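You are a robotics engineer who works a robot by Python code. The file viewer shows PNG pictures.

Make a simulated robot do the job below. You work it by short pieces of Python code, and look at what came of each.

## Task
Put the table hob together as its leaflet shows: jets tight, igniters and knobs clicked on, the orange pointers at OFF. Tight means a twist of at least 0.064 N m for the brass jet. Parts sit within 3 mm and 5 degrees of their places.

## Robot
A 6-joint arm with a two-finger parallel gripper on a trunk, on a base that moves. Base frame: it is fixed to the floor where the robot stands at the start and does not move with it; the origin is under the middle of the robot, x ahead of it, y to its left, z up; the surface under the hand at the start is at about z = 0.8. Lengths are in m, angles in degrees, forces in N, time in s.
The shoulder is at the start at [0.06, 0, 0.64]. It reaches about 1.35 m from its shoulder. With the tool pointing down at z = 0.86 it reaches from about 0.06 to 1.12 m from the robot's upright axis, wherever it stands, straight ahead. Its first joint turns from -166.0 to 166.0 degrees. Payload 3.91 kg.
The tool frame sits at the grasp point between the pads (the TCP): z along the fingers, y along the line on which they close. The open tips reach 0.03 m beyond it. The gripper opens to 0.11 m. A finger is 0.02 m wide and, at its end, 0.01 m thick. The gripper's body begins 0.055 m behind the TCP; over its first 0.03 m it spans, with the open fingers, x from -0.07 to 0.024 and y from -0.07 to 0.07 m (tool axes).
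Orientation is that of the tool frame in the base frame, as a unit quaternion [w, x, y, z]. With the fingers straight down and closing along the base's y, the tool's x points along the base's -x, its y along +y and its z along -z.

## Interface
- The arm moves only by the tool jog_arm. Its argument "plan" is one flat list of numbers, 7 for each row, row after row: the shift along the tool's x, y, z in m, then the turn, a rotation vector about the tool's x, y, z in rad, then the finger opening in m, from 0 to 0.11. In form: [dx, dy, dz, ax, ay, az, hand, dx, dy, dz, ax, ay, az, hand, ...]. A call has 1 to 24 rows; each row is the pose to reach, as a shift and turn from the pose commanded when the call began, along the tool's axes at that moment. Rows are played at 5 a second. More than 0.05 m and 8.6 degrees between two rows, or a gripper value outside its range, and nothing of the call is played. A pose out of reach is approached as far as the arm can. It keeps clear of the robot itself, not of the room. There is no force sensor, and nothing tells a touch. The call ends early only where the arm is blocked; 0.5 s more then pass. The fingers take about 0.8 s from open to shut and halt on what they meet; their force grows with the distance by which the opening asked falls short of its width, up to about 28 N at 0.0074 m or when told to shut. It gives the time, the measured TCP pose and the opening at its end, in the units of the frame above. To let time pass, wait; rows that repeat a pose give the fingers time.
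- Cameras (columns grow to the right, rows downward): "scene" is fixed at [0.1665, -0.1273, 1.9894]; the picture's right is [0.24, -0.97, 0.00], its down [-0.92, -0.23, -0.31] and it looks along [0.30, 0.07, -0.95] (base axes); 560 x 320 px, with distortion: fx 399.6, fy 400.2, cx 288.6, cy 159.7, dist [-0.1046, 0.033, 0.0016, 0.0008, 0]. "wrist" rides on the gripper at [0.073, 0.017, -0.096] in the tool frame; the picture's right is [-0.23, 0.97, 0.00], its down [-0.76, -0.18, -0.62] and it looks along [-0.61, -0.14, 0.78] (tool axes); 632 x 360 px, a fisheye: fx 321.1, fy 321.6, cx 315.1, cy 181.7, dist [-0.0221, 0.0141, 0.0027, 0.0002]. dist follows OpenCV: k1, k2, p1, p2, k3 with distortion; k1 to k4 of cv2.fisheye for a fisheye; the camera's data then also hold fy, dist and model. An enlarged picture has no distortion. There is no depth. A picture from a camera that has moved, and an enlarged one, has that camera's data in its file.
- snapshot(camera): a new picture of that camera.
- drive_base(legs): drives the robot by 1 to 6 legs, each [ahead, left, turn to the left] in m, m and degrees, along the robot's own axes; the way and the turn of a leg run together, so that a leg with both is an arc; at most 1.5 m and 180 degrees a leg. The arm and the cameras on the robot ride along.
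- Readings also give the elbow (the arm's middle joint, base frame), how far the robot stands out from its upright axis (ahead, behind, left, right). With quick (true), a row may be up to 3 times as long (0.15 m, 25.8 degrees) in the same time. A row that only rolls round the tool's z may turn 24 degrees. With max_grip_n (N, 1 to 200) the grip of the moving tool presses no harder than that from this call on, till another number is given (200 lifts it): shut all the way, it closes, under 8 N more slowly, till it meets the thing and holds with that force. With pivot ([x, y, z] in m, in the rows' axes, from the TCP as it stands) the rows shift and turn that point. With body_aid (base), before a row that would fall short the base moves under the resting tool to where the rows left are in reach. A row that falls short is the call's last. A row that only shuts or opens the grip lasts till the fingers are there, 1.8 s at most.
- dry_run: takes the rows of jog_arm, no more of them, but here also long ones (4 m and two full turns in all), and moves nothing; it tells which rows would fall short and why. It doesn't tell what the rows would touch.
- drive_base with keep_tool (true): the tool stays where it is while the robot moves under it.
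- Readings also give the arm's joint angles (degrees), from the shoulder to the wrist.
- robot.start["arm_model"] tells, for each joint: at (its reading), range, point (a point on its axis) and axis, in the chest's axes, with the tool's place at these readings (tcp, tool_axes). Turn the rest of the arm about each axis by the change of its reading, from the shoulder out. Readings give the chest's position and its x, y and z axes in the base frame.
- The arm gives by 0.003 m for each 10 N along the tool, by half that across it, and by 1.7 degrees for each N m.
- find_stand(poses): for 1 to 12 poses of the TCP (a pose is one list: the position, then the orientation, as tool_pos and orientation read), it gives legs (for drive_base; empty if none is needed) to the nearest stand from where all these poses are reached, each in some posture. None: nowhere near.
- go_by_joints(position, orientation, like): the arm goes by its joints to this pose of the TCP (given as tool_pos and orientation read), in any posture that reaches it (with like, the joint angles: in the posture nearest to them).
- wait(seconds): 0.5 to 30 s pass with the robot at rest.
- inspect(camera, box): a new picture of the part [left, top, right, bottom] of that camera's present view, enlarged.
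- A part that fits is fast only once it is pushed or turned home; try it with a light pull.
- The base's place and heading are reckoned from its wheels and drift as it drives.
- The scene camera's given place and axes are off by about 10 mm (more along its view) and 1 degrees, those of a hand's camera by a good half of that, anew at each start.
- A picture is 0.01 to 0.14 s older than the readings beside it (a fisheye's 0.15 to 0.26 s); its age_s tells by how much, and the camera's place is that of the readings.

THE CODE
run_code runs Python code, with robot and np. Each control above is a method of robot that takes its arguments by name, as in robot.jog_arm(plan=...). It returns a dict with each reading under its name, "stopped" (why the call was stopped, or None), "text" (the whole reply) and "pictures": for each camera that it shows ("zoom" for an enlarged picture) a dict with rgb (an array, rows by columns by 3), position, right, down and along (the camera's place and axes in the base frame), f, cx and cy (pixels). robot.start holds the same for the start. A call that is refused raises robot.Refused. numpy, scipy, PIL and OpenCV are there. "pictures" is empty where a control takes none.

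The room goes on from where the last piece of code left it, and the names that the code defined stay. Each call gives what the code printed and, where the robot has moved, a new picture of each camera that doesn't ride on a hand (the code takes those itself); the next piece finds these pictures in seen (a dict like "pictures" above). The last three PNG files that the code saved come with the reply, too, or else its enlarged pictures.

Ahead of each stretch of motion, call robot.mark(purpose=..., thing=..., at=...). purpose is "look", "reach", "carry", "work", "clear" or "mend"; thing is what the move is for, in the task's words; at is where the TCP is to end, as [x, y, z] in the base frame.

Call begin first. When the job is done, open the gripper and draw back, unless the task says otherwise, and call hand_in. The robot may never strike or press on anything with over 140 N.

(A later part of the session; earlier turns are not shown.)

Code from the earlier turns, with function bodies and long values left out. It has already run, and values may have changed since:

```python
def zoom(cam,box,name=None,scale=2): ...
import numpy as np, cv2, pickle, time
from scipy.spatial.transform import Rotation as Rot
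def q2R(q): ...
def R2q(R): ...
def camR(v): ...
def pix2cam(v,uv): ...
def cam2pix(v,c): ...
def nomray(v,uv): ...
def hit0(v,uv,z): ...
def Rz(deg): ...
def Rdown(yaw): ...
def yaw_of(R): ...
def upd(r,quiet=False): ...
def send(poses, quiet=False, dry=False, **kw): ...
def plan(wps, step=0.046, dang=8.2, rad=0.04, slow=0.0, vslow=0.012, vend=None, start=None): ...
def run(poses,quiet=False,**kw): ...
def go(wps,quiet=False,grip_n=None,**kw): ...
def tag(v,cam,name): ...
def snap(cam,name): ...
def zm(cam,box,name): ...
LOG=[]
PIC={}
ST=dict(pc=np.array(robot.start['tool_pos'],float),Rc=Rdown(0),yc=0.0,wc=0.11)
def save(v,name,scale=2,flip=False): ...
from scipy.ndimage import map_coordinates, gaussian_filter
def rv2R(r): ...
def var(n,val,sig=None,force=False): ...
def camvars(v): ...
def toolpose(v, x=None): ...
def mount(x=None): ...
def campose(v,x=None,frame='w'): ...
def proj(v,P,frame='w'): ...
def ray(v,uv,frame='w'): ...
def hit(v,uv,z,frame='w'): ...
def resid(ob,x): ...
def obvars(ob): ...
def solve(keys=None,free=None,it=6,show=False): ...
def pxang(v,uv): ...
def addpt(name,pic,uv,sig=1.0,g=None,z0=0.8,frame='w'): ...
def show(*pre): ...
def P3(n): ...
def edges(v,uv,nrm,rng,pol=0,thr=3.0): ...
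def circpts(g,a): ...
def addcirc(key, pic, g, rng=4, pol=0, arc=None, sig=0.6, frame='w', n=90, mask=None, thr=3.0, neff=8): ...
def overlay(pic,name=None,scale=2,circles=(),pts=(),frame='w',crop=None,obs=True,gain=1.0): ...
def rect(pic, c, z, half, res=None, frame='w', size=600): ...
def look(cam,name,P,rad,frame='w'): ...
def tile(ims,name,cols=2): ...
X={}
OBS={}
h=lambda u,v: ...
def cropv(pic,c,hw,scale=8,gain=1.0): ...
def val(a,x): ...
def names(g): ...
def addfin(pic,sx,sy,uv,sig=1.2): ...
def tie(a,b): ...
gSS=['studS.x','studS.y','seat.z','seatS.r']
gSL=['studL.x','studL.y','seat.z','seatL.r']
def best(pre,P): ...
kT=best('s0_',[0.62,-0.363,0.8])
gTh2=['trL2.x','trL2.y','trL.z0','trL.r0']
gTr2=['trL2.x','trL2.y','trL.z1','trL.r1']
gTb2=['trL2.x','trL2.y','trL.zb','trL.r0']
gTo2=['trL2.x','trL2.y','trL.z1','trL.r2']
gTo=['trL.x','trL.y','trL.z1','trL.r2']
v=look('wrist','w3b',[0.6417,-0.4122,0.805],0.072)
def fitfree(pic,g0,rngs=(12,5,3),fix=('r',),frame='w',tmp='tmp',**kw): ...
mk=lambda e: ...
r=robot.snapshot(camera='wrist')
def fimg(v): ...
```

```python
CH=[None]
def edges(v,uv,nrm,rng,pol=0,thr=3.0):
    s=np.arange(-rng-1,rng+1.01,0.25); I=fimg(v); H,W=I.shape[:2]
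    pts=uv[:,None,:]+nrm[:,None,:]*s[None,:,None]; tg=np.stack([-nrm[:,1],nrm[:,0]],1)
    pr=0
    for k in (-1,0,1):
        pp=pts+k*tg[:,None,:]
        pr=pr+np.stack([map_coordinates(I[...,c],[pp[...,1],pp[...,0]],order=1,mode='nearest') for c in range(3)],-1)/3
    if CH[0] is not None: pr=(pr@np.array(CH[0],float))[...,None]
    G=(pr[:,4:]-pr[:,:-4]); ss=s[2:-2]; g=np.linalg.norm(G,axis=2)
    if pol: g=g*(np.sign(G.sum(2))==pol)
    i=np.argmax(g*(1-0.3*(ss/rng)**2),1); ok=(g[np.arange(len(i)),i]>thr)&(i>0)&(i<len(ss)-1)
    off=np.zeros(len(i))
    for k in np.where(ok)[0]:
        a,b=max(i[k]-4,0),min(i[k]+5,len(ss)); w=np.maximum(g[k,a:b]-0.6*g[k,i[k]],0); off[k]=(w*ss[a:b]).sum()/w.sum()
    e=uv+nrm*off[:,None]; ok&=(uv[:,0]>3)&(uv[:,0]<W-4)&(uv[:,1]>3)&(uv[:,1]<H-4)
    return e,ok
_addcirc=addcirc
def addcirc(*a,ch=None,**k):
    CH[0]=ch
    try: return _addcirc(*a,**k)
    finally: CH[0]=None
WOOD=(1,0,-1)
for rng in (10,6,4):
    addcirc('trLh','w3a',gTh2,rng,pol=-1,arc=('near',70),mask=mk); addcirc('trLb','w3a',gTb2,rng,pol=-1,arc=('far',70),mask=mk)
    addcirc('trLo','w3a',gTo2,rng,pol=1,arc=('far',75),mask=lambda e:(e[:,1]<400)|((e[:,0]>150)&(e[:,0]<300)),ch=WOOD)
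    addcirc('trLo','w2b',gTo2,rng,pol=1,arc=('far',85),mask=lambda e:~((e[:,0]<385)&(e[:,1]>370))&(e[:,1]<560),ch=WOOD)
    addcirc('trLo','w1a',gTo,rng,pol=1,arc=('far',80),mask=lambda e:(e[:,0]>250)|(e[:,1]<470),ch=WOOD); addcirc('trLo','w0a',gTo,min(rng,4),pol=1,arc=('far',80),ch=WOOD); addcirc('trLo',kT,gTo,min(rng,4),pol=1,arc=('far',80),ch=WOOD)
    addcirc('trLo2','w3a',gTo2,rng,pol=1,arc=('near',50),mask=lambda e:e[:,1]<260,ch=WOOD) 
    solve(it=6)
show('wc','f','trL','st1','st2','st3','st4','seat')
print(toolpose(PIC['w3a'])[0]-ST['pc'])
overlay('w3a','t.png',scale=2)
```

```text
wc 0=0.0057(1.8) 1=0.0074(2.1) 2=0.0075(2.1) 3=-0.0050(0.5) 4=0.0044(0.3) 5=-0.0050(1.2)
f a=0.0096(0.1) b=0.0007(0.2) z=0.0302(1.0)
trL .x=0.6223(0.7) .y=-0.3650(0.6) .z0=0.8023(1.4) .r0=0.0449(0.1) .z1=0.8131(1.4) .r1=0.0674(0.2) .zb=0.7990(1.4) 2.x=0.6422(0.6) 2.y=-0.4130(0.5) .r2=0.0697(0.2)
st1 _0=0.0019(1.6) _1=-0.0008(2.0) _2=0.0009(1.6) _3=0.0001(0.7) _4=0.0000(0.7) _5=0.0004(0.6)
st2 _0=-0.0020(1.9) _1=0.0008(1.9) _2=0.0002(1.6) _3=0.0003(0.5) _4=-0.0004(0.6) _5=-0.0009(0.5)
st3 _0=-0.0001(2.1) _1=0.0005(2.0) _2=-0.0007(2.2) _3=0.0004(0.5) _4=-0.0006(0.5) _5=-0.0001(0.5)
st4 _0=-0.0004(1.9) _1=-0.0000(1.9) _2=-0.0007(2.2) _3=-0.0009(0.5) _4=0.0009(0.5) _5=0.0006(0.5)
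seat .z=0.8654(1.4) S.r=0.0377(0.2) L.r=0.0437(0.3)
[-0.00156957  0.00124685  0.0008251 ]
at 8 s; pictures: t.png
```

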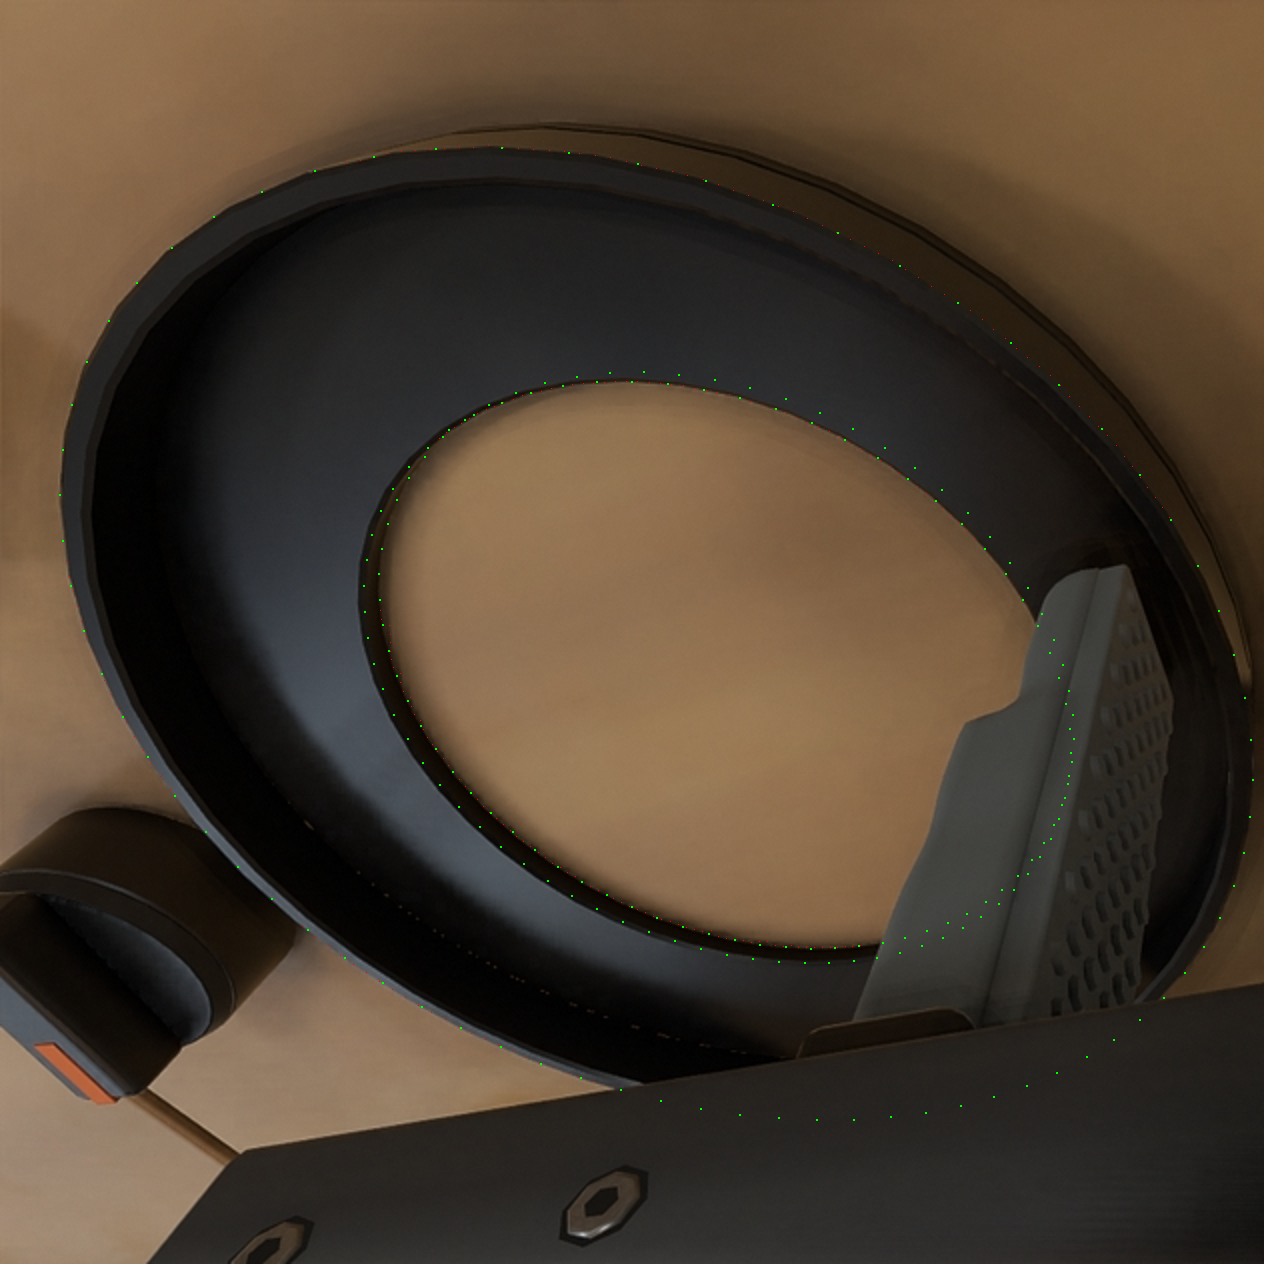

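```python
p=ST['pc']+[0.0018,-0.0016,-0.003]
send([(p,0,0.012),(p,0,0.0)])
v=look('wrist','w4a',[0.6417,-0.4122,0.805],0.072); zm('wrist',[250,60,380,190],'w4f')
print(v['position']-ST['pc'])
tile([overlay('w4a',scale=1,circles=[gTh2,gTo2]),overlay('w4f',scale=1,circles=[gTr2,gTo2])],'t.png')
```

```text
t 8.3 p [ 0.6415 -0.3448  0.8371] yaw -0.2 w 0.0026 err mm [-2.   0.8  3.1] deg [-0.11  0.11 -0.23] j [30.6, 10.2, 0.0, 102.7, -0.2, 67.0, -30.4] 
[-0.0744  0.0186  0.0983]
at 8 s; pictures: scene, t.png
```

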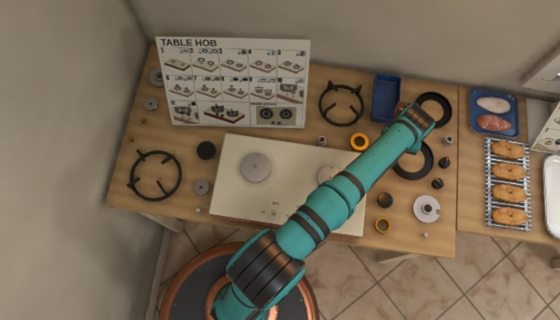

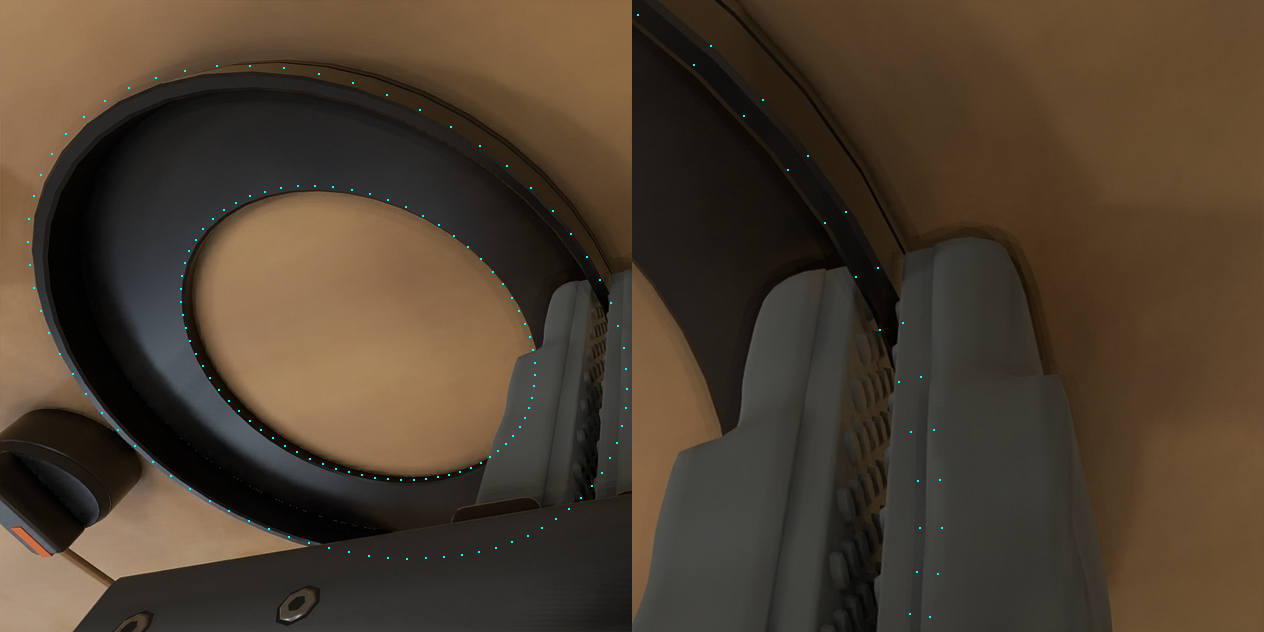

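```python
def settle(s=0.5,quiet=False):
    r=robot.wait(seconds=s); upd(r,quiet); return r
settle()
v=look('wrist','w5a',[0.6417,-0.4122,0.805],0.072); zm('wrist',[250,60,380,190],'w5f')
print(v['position']-ST['pc'])
tile([overlay('w5a',scale=1,circles=[gTh2,gTo2]),overlay('w5f',scale=1,circles=[gTr2,gTo2],gain=1.8)],'t.png')
```

```text
t 8.8 p [ 0.6417 -0.3448  0.8371] yaw -0.2 w 0.0026 err mm [-1.8  0.8  3.1] deg [-0.11  0.11 -0.23] j [30.6, 10.3, 0.0, 102.6, -0.2, 67.0, -30.4] 
[-0.0741  0.0186  0.0983]
at 9 s; pictures: scene, t.png
```

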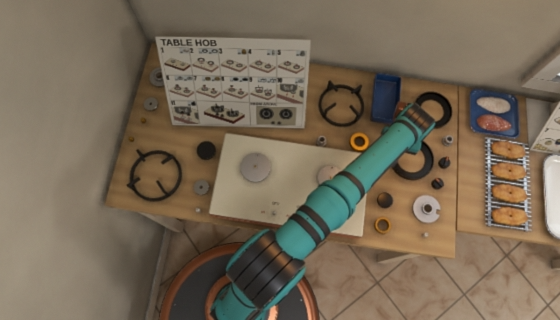

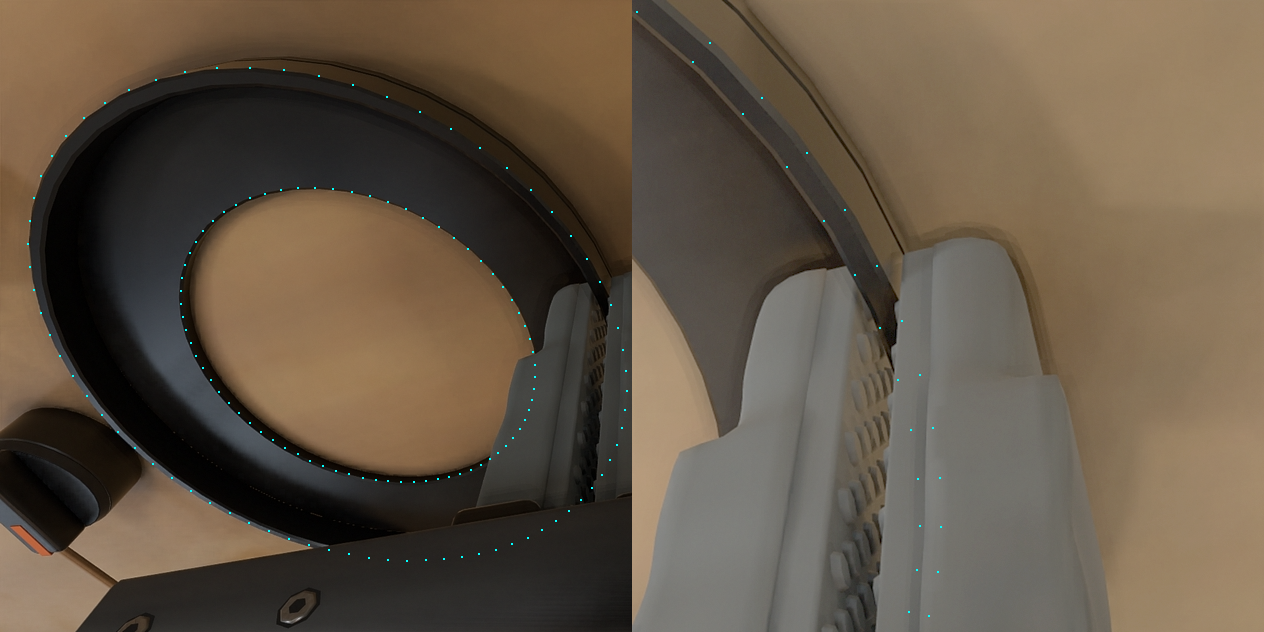

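```python
robot.mark(purpose='carry',thing='large drip tray',at=[0.4744,0.111,0.895])
go([(0.642,-0.346,0.955,0,0),(0.4744,0.111,0.955,0,0),(0.4744,0.111,0.925,0,0)],rad=[0.05,0.025])
v=look('wrist','w6a',[0.4744,0.0425,0.88],0.072); zm('wrist',[250,60,380,190],'w6f')
print(v['position']-ST['pc'])
overlay('w6a','t.png',scale=2,circles=[gSL],pts=[[X['studL.x'],X['studL.y'],X['studS.z']]])
save(PIC['full%d'%len(LOG)],'w.png',flip=True)
```

```text
t 13.0 p [0.4722 0.1093 0.9216] yaw -0.2 w 0.0026 err mm [-2.2 -1.7 -3.4] deg [-0.11  0.11 -0.23] j [-15.1, -15.7, 0.0, 120.5, -0.1, 75.3, 15.2] 
[-0.0744  0.0164  0.0936]
at 13 s; pictures: scene, t.png, w.png
```

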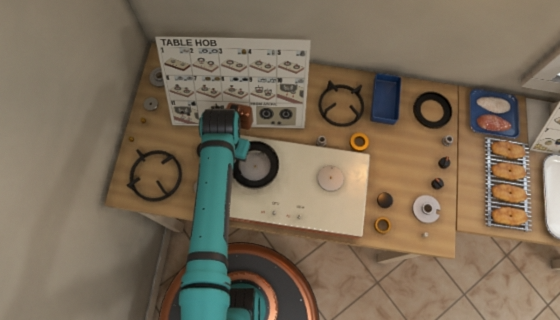

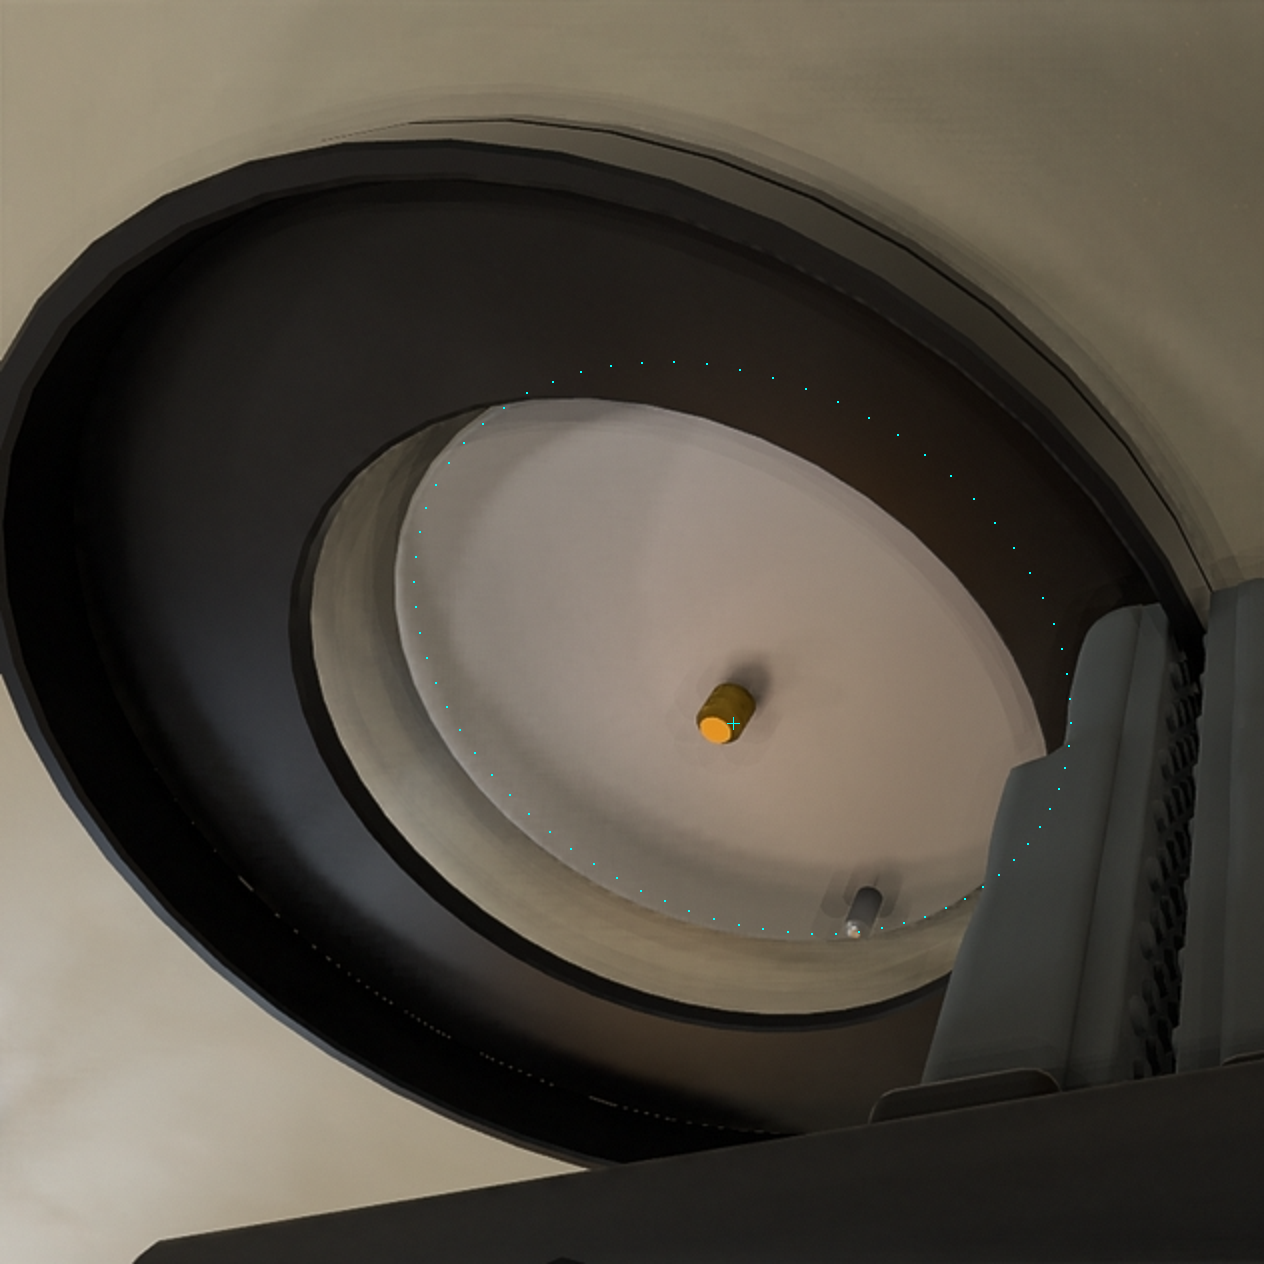

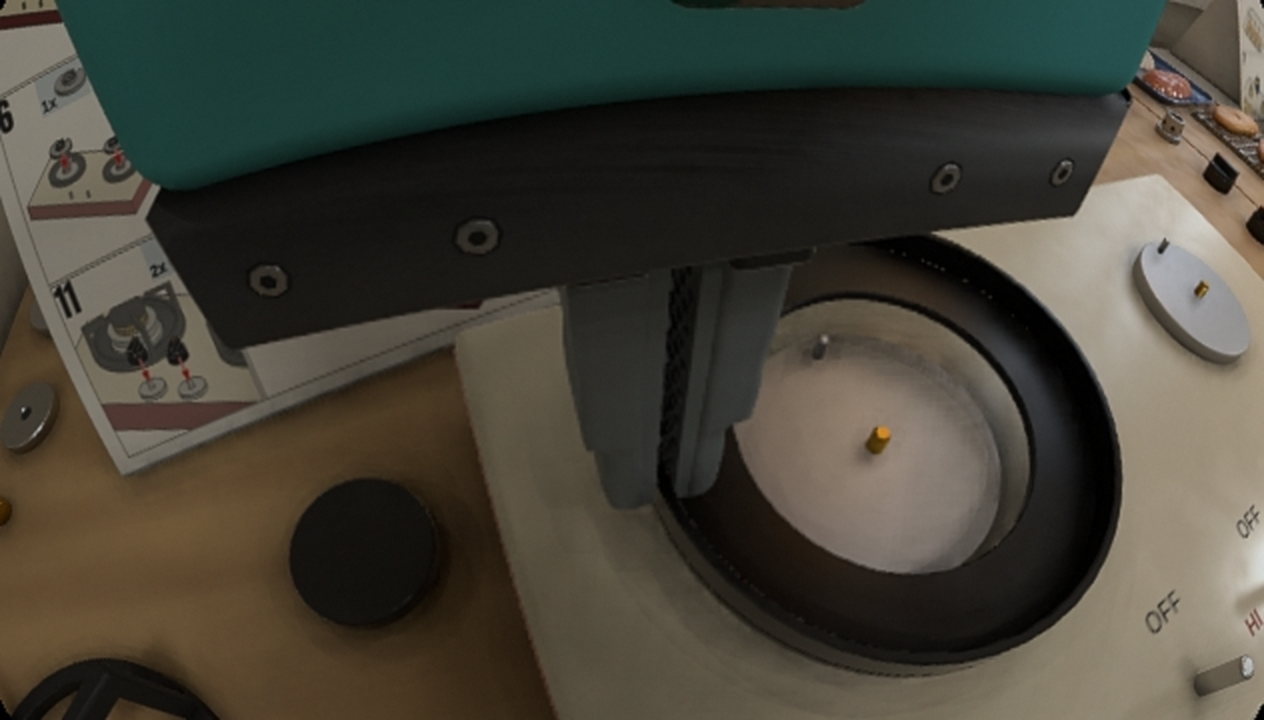

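```python
settle()
v=look('wrist','w7a',[0.4744,0.0425,0.885],0.078); vb=zm('wrist',[0,0,1,1],'junk') if False else None
look('wrist','w7b',[0.4744,0.0425,0.87],0.045)
look('wrist','w7s',P3('studS'),0.045); look('wrist','w7c',[0.502,0.211,0.815],0.04); look('wrist','w7d',[0.39,-0.07,0.87],0.06); look('wrist','w7l',[0.56,0.35,0.81],0.06)
print(v['position']-ST['pc'])
fa=PIC['full%d'%len(LOG)]; fb=PIC['full%d'%(len(LOG)-1)]
for (x0,y0) in [(60,50),(420,60),(160,100)]:
    A=cv2.cvtColor(fa['rgb'],cv2.COLOR_RGB2GRAY)[y0:y0+64,x0:x0+64].astype(np.float32); B=cv2.cvtColor(fb['rgb'],cv2.COLOR_RGB2GRAY)[y0:y0+64,x0:x0+64].astype(np.float32)
    print(cv2.phaseCorrelate(A,B,cv2.createHanningWindow((64,64),cv2.CV_32F)))
tile([overlay('w7b',scale=1,circles=[gSL]),overlay('w7s',scale=1,circles=[gSS]),overlay('w7c',scale=1,pts=[P3('capL')]),overlay('w7d',scale=1)],'t.png')
```

```text
t 13.5 p [0.4723 0.1091 0.9216] yaw -0.2 w 0.0026 err mm [-2.1 -1.9 -3.4] deg [-0.11  0.11 -0.23] j [-15.1, -15.7, 0.0, 120.5, -0.1, 75.3, 15.2] 
[-0.0744  0.0163  0.0935]
((0.12765235245869277, -0.16444452990217684), 0.9980191336944699)
((-0.837854456194826, 0.38324163852420057), 0.9556262225378305)
((-1.3870374208252727, 0.5540484219410189), 0.8820798669476062)
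at 14 s; pictures: scene, t.png
```

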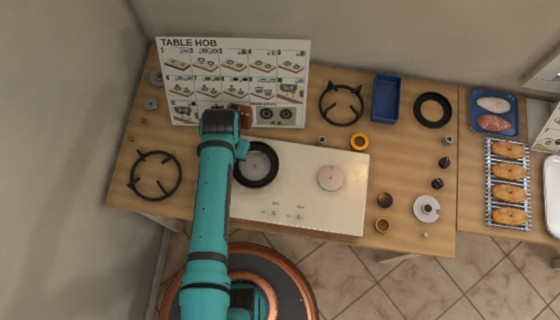

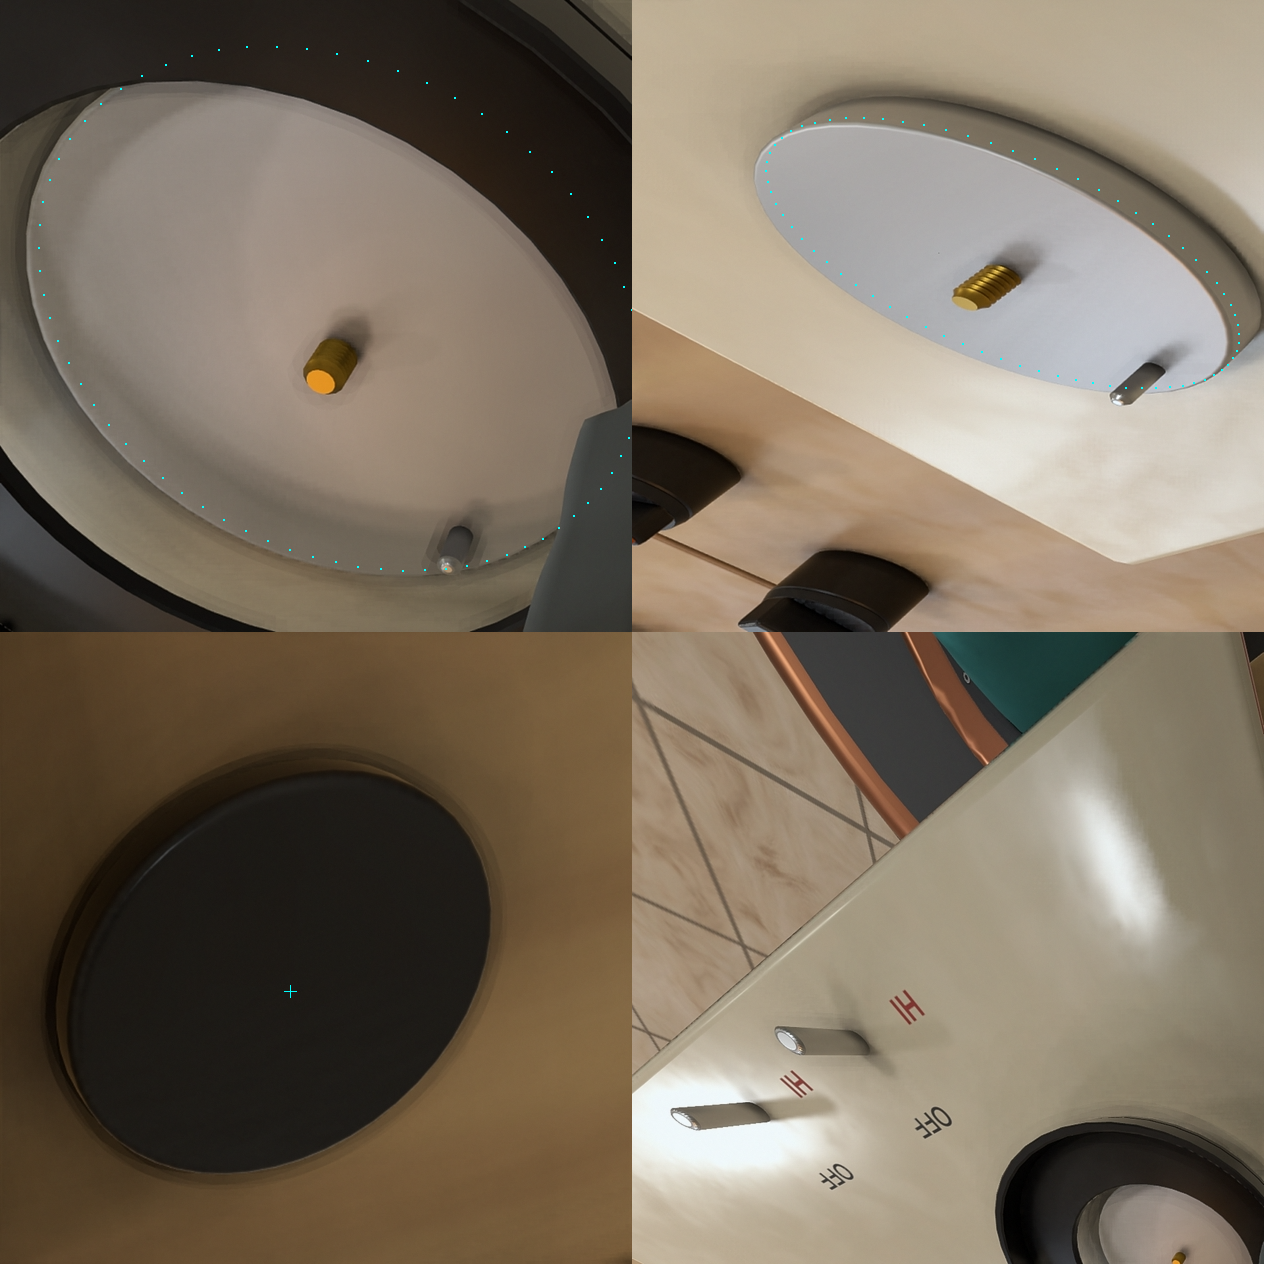

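```python
def circpts(g,a):
    if len(g)==4: return np.stack([g[0]+g[3]*np.cos(a),g[1]+g[3]*np.sin(a),g[2]+0*a],1)
    Rt=rv2R([g[4],g[5],0]); h=g[6] if len(g)>6 else 0
    return np.array(g[:3])+np.stack([g[3]*np.cos(a),g[3]*np.sin(a),h+0*a],1)@Rt.T
_resid=resid
def resid(ob,x):
    if ob['k']=='circ' and len(ob['g'])>4:
        v=ob['v']; o,R=campose(v,x,ob.get('frame','w')); g=[val(a,x) for a in ob['g']]; d=ob['d']@R.T
        Rt=rv2R([g[4],g[5],0]); o=(o-np.array(g[:3]))@Rt; d=d@Rt; h=g[6] if len(g)>6 else 0
        t=(h-o[2])/d[:,2]; P=o+d*t[:,None]; q=P[:,:2]; rr=np.linalg.norm(q,axis=1); n=q/rr[:,None]
        tg=np.stack([-n[:,1],n[:,0],0*rr],1); m=np.cross(tg,d); m/=np.linalg.norm(m,axis=1)[:,None]
        return (rr-g[3])*np.abs(m[:,0]*n[:,0]+m[:,1]*n[:,1])/np.abs(t)/ob['sig']
    return _resid(ob,x)
addpt('studL','w7b',(320.5,382),sig=1.5,g=['studL.x','studL.y','studS.z']); addpt('pinL','w7b',(449,567),sig=3,g=['pinL.x','pinL.y','pinS.z'])
addpt('studS','w7s',(964.5-632,303),sig=1.5); addpt('pinS','w7s',(1116-632,402),sig=2.5); addpt('hobBR','w7s',(1126-632,562),sig=4)
solve()
for rng in (6,3):
    addcirc('seatL','w7b',gSL,rng,pol=-1,arc=('far',80),mask=lambda e:(e[:,0]<420)&(e[:,1]>110)); addcirc('seatS','w7s',gSS,rng,arc=('far',75),mask=lambda e:e[:,0]<470)
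    addcirc('seatS2','w7s',gSS,rng,pol=-1,arc=('near',75),sig=1.5)
    solve()
show('wc','stud','pin','seat','st1','st2','st3','st4','st8','trL')
v=PIC['w7a']; pt,Rt=toolpose(v); print('tool',pt,pt-ST['pc'],np.degrees(Rot.from_matrix(Rt@ST['Rc'].T).as_rotvec()))
for a,b in zip(['x','y','z','a','b'],[pt[0],pt[1]-0.068,pt[2]-0.034,-0.04,0]): var('H.'+a,b,force=True)
def Hc(r,h): return ['H.x','H.y','H.z',r,'H.a','H.b',h]
hb=X['trL.z0']-X['trL.zb']; hr=X['trL.z1']-X['trL.zb']
overlay('w7a','t.png',circles=[Hc(X['trL.r0'],0),Hc(X['trL.r0'],hb),Hc(X['trL.r2'],hr)])
tile([overlay('w7b',scale=1),overlay('w7s',scale=1)],'t2.png')
```

```text
wc 0=0.0051(1.5) 1=0.0081(1.7) 2=0.0068(1.7) 3=-0.0051(0.5) 4=0.0043(0.3) 5=-0.0051(1.2)
stud S.x=0.4976(0.6) S.y=-0.1773(0.5) S.z=0.8744(1.3) L.x=0.4741(0.7) L.y=0.0416(0.5)
pin S.x=0.5280(0.6) S.y=-0.1741(0.6) S.z=0.8751(1.3) L.x=0.5104(0.8) L.y=0.0456(0.6)
seat .z=0.8661(1.3) S.r=0.0375(0.1) L.r=0.0436(0.2)
st1 _0=0.0012(1.5) _1=-0.0005(1.8) _2=0.0009(1.4) _3=0.0001(0.6) _4=-0.0005(0.5) _5=0.0003(0.6)
st2 _0=-0.0023(1.8) _1=0.0005(1.9) _2=0.0001(1.5) _3=0.0004(0.5) _4=-0.0004(0.6) _5=-0.0010(0.5)
st3 _0=-0.0001(2.1) _1=0.0003(2.0) _2=-0.0007(2.2) _3=0.0005(0.5) _4=-0.0005(0.5) _5=0.0000(0.4)
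st4 _0=-0.0008(1.9) _1=-0.0004(1.8) _2=-0.0007(2.2) _3=-0.0010(0.5) _4=0.0008(0.5) _5=0.0009(0.5)
st8 _0=0.0013(1.6) _1=0.0005(1.8) _2=0.0004(1.5) _3=-0.0001(0.6) _4=0.0006(0.6) _5=-0.0002(0.5)
trL .x=0.6222(0.7) .y=-0.3650(0.6) .z0=0.8028(1.3) .r0=0.0449(0.1) .z1=0.8135(1.3) .r1=0.0674(0.2) .zb=0.7995(1.3) 2.x=0.6421(0.6) 2.y=-0.4129(0.5) .r2=0.0696(0.2)
tool [0.47252159 0.10986647 0.92185222] [-0.00187841 -0.00113353 -0.00314778] [-0.07983803  0.07457739 -0.07204302]
at 14 s; pictures: t.png, t2.png
```

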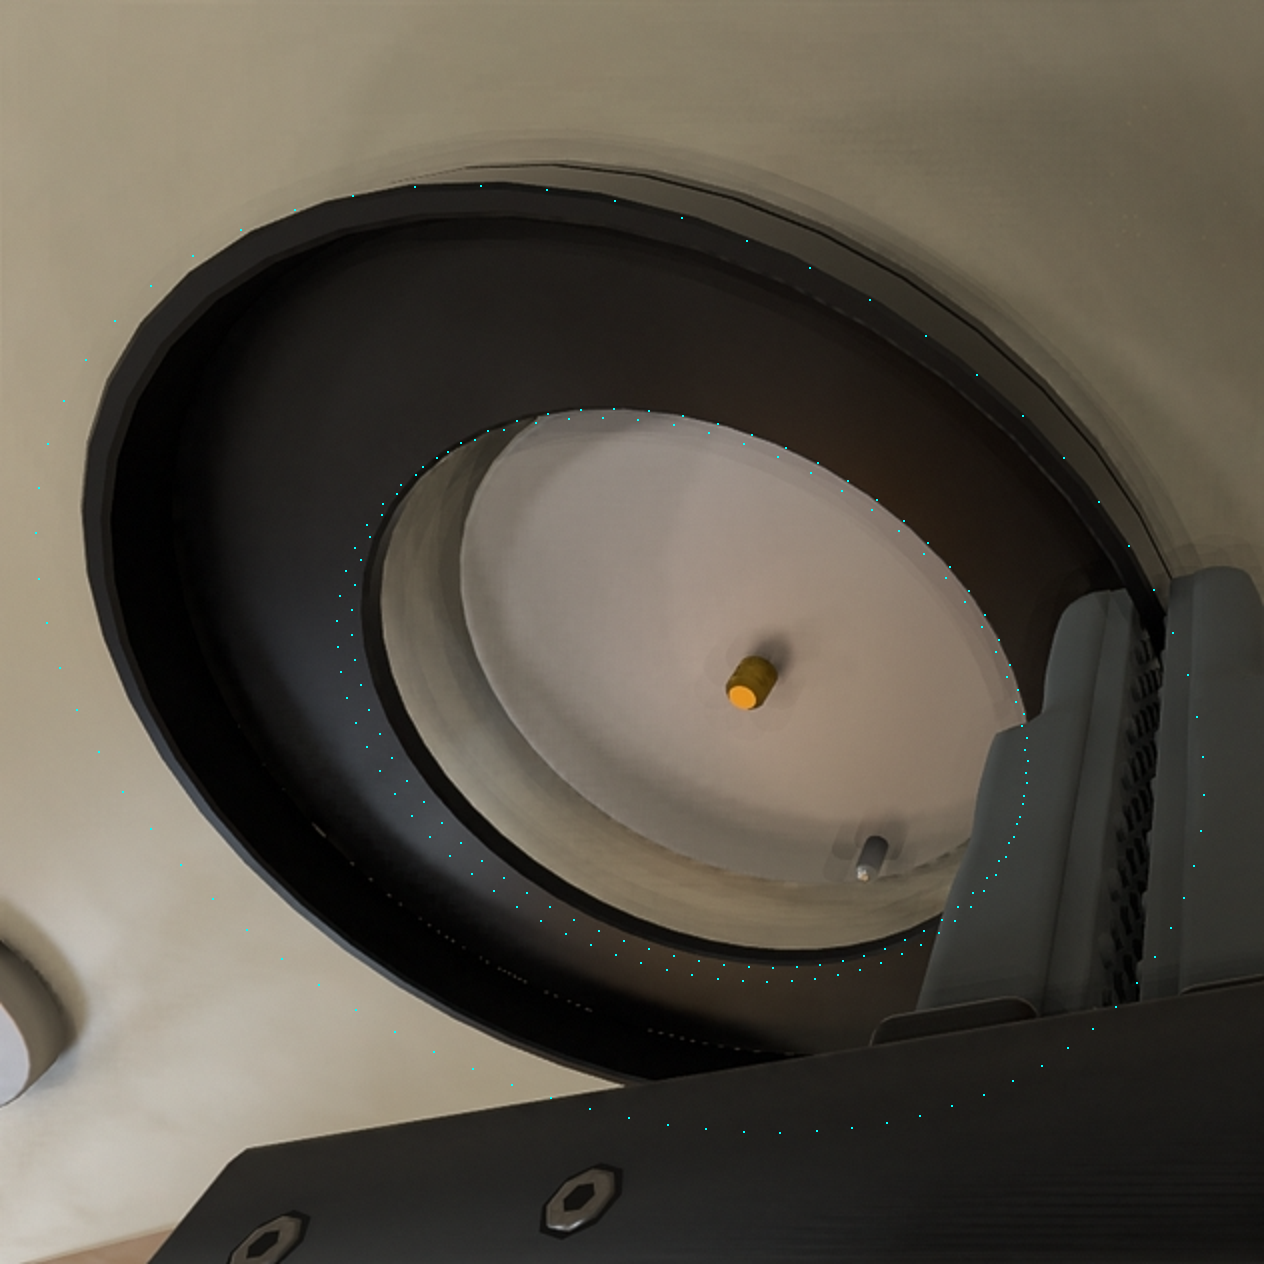

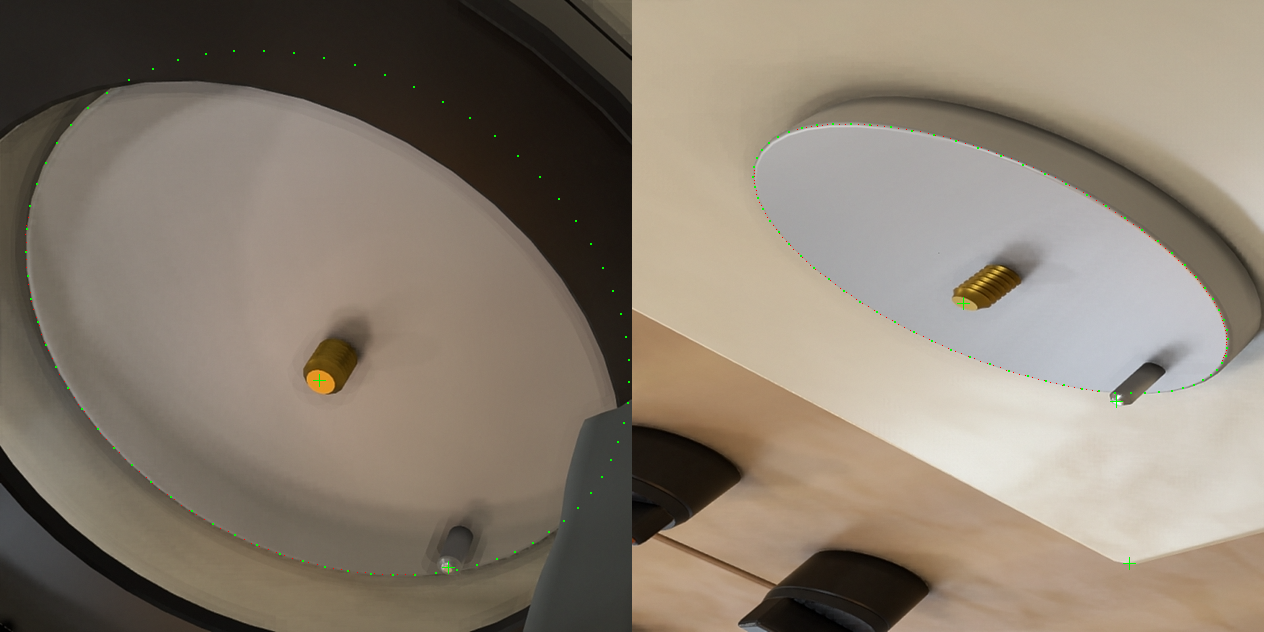

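```python
X['H.a']=0.0; X['H.z']=pt[2]-0.037
def fit_tray(pic,r0,r2,mk,rngs=(14,8,4,3)):
    for rng in rngs:
        ks=[addcirc('H1',pic,Hc(r0,hb),rng,pol=-1,arc=('near',70),mask=mk),addcirc('H2',pic,Hc(r0,0),rng,pol=-1,arc=('far',70),mask=mk),
            addcirc('H3',pic,Hc(r2,hr),rng,pol=1,arc=('far',85),mask=mk,ch=(1,0.3,-0.6)),addcirc('H4',pic,Hc(r2,hr),min(rng,6),pol=1,arc=('near',70),mask=mk)]
        solve(keys=ks,free=lambda n:n.startswith('H.'),it=6)
    return ks
def dropH():
    for k in list(OBS):
        if k.startswith('H') or k.startswith('tmp'): OBS.pop(k)
ks=fit_tray('w7a',X['trL.r0'],X['trL.r2'],lambda e:((e[:,0]<450)|(e[:,1]<280))&(e[:,1]<530))
show('H.'); print(np.degrees([X['H.a'],X['H.b']]), 'rel tool',np.array([X['H.x'],X['H.y'],X['H.z']])-pt)
overlay('w7a','t.png'); dropH()
print('to seat',X['studL.x']-X['H.x'],X['studL.y']-X['H.y'],X['hobBR.z'])
```

```text
H. x=0.4726(0.1) y=0.0424(0.2) z=0.8839(0.2) a=0.0103(2.3) b=-0.0011(2.3)
[ 0.58993732 -0.06045053] rel tool [ 0.00011147 -0.06751407 -0.03797765]
to seat 0.0014365032645711762 -0.0007836063203482402 0.8564368217303957
at 14 s; pictures: t.png
```

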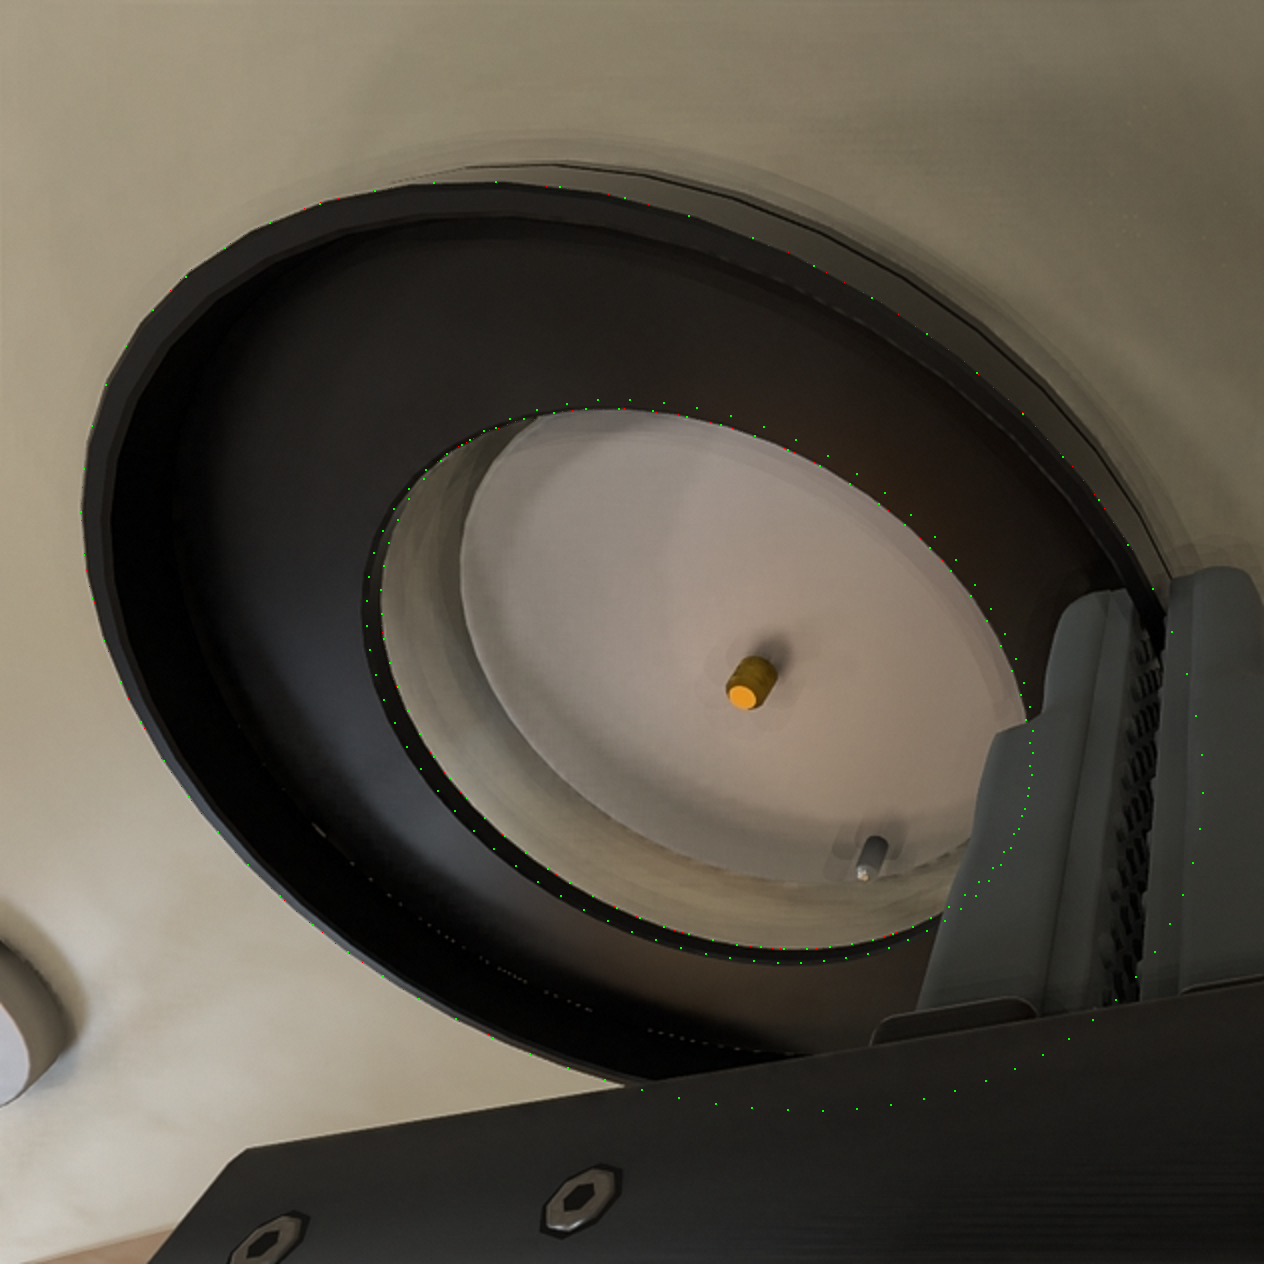

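```python
p=ST['pc']+[0.0014,-0.0008,0]
go([(p[0],p[1],p[2]-0.010,0,0),(p[0],p[1],p[2]-0.0265,0,0)],slow=0.02,vslow=0.006,rad=0.003)
settle()
v=look('wrist','w8a',[0.4744,0.0425,0.862],0.075)
overlay('w8a','t.png',circles=[gSL,['studL.x','studL.y',0.8575+hb,'trL.r0'],['studL.x','studL.y',0.8575+hr,'trL.r2']])
```

```text
t 14.8 p [0.4741 0.1108 0.8992] yaw -0.2 w 0.0026 err mm [-1.7  0.6  0.7] deg [-0.11  0.23 -0.23] j [-15.1, -15.0, 0.0, 122.4, -0.2, 72.7, 15.2] 
t 15.3 p [0.4741 0.1108 0.8991] yaw -0.2 w 0.0026 err mm [-1.7  0.6  0.6] deg [-0.11  0.23 -0.23] j [-15.0, -15.0, 0.0, 122.4, -0.1, 72.7, 15.2]
at 15 s; pictures: scene, t.png
```

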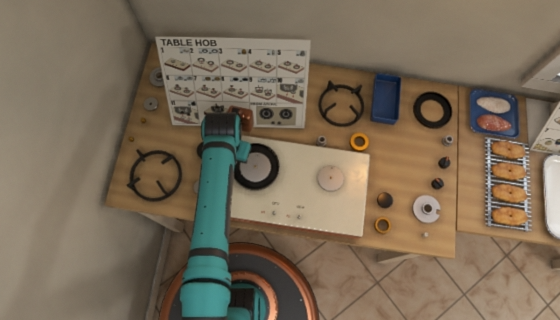

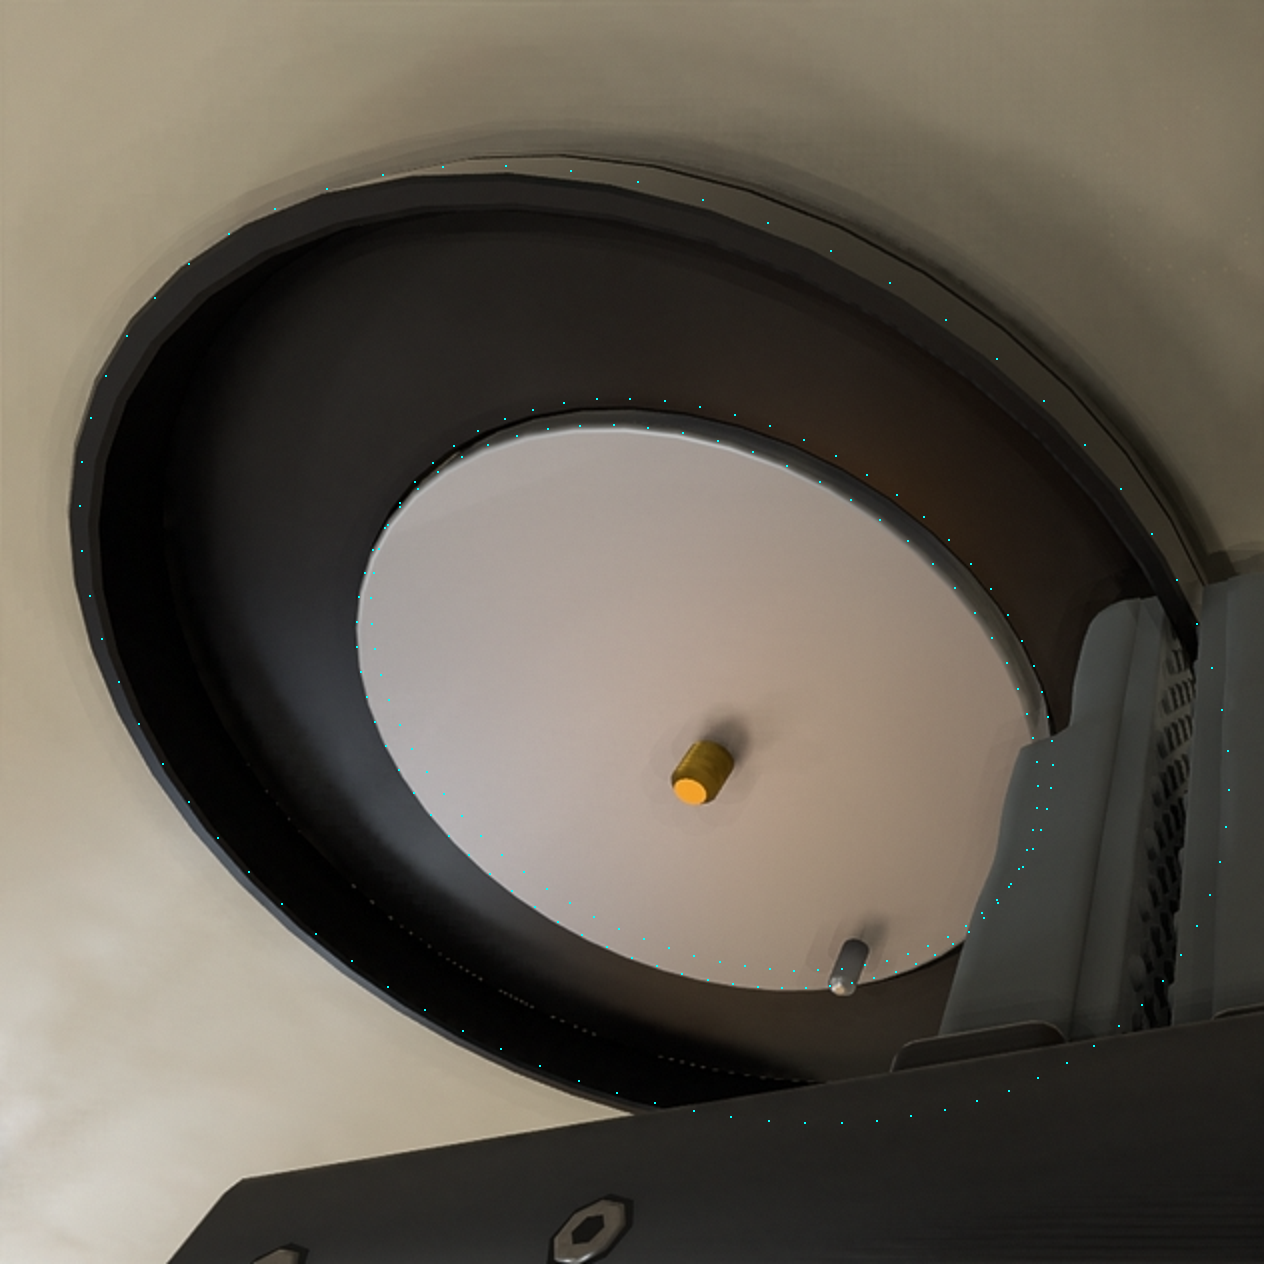

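```python
addpt('studL','w8a',h(690,791),sig=1.0,g=['studL.x','studL.y','studS.z']); addpt('pinL','w8a',h(843,986),sig=2,g=['pinL.x','pinL.y','pinS.z'])
addcirc('seatL','w8a',gSL,4,pol=-1,mask=lambda e:(e[:,0]<470))
solve()
pt,Rt=toolpose(PIC['w8a']); print(pt,pt-ST['pc'])
X['H.z']=0.86
ks=fit_tray('w8a',X['trL.r0'],X['trL.r2'],lambda e:((e[:,0]<450)|(e[:,1]<280))&(e[:,1]<530),rngs=(8,))
for rng in (8,4,3):
    mk=lambda e:((e[:,0]<450)|(e[:,1]<280))&(e[:,1]<530)
    ks=[addcirc('H3','w8a',Hc(X['trL.r2'],hr),rng,pol=1,arc=('far',85),mask=mk,ch=(1,0.3,-0.6)),addcirc('H4','w8a',Hc(X['trL.r2'],hr),min(rng,6),pol=1,arc=('near',70),mask=mk)]
    solve(keys=ks,free=lambda n:n.startswith('H.'),it=6)
show('H.','studL','seat'); dropH()
c=hit(PIC['s0'],(432,109),0.805)[0]; look('scene','sTS',c,0.08)
var('trS.x',c[0]);var('trS.y',c[1]);var('trS.r0',0.039);var('trS.r2',0.064)
gh=['trS.x','trS.y','trL.z0','trS.r0'];gb=['trS.x','trS.y','trL.zb','trS.r0'];go_=['trS.x','trS.y','trL.z1','trS.r2']
for rng in (12,5,3):
    ks=[addcirc('trSh','sTS',gh,rng,pol=-1,arc=('near',80),ch=WOOD),addcirc('trSb','sTS',gb,rng,pol=-1,arc=('far',80),ch=WOOD),addcirc('trSo','sTS',go_,rng,pol=1,arc=('far',85),ch=WOOD)]
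    solve(keys=ks,free=lambda n:n.startswith('trS'))
show('trS'); overlay('sTS','t.png')
```

```text
[0.47436751 0.11019988 0.89847398] [-1.43248684e-03 -1.23280722e-07 -2.60199259e-05]
H. x=0.4729(0.1) y=0.0456(0.6) z=0.8660(0.8) a=0.0578(6.7) b=-0.0077(3.8)
studL .x=0.4741(0.6) .y=0.0416(0.4)
seat .z=0.8662(1.3) S.r=0.0375(0.1) L.r=0.0436(0.1)
trS .x=0.8258(0.1) .y=-0.4554(0.1) .r0=0.0391(0.1) .r2=0.0636(0.1)
at 15 s; pictures: t.png
```

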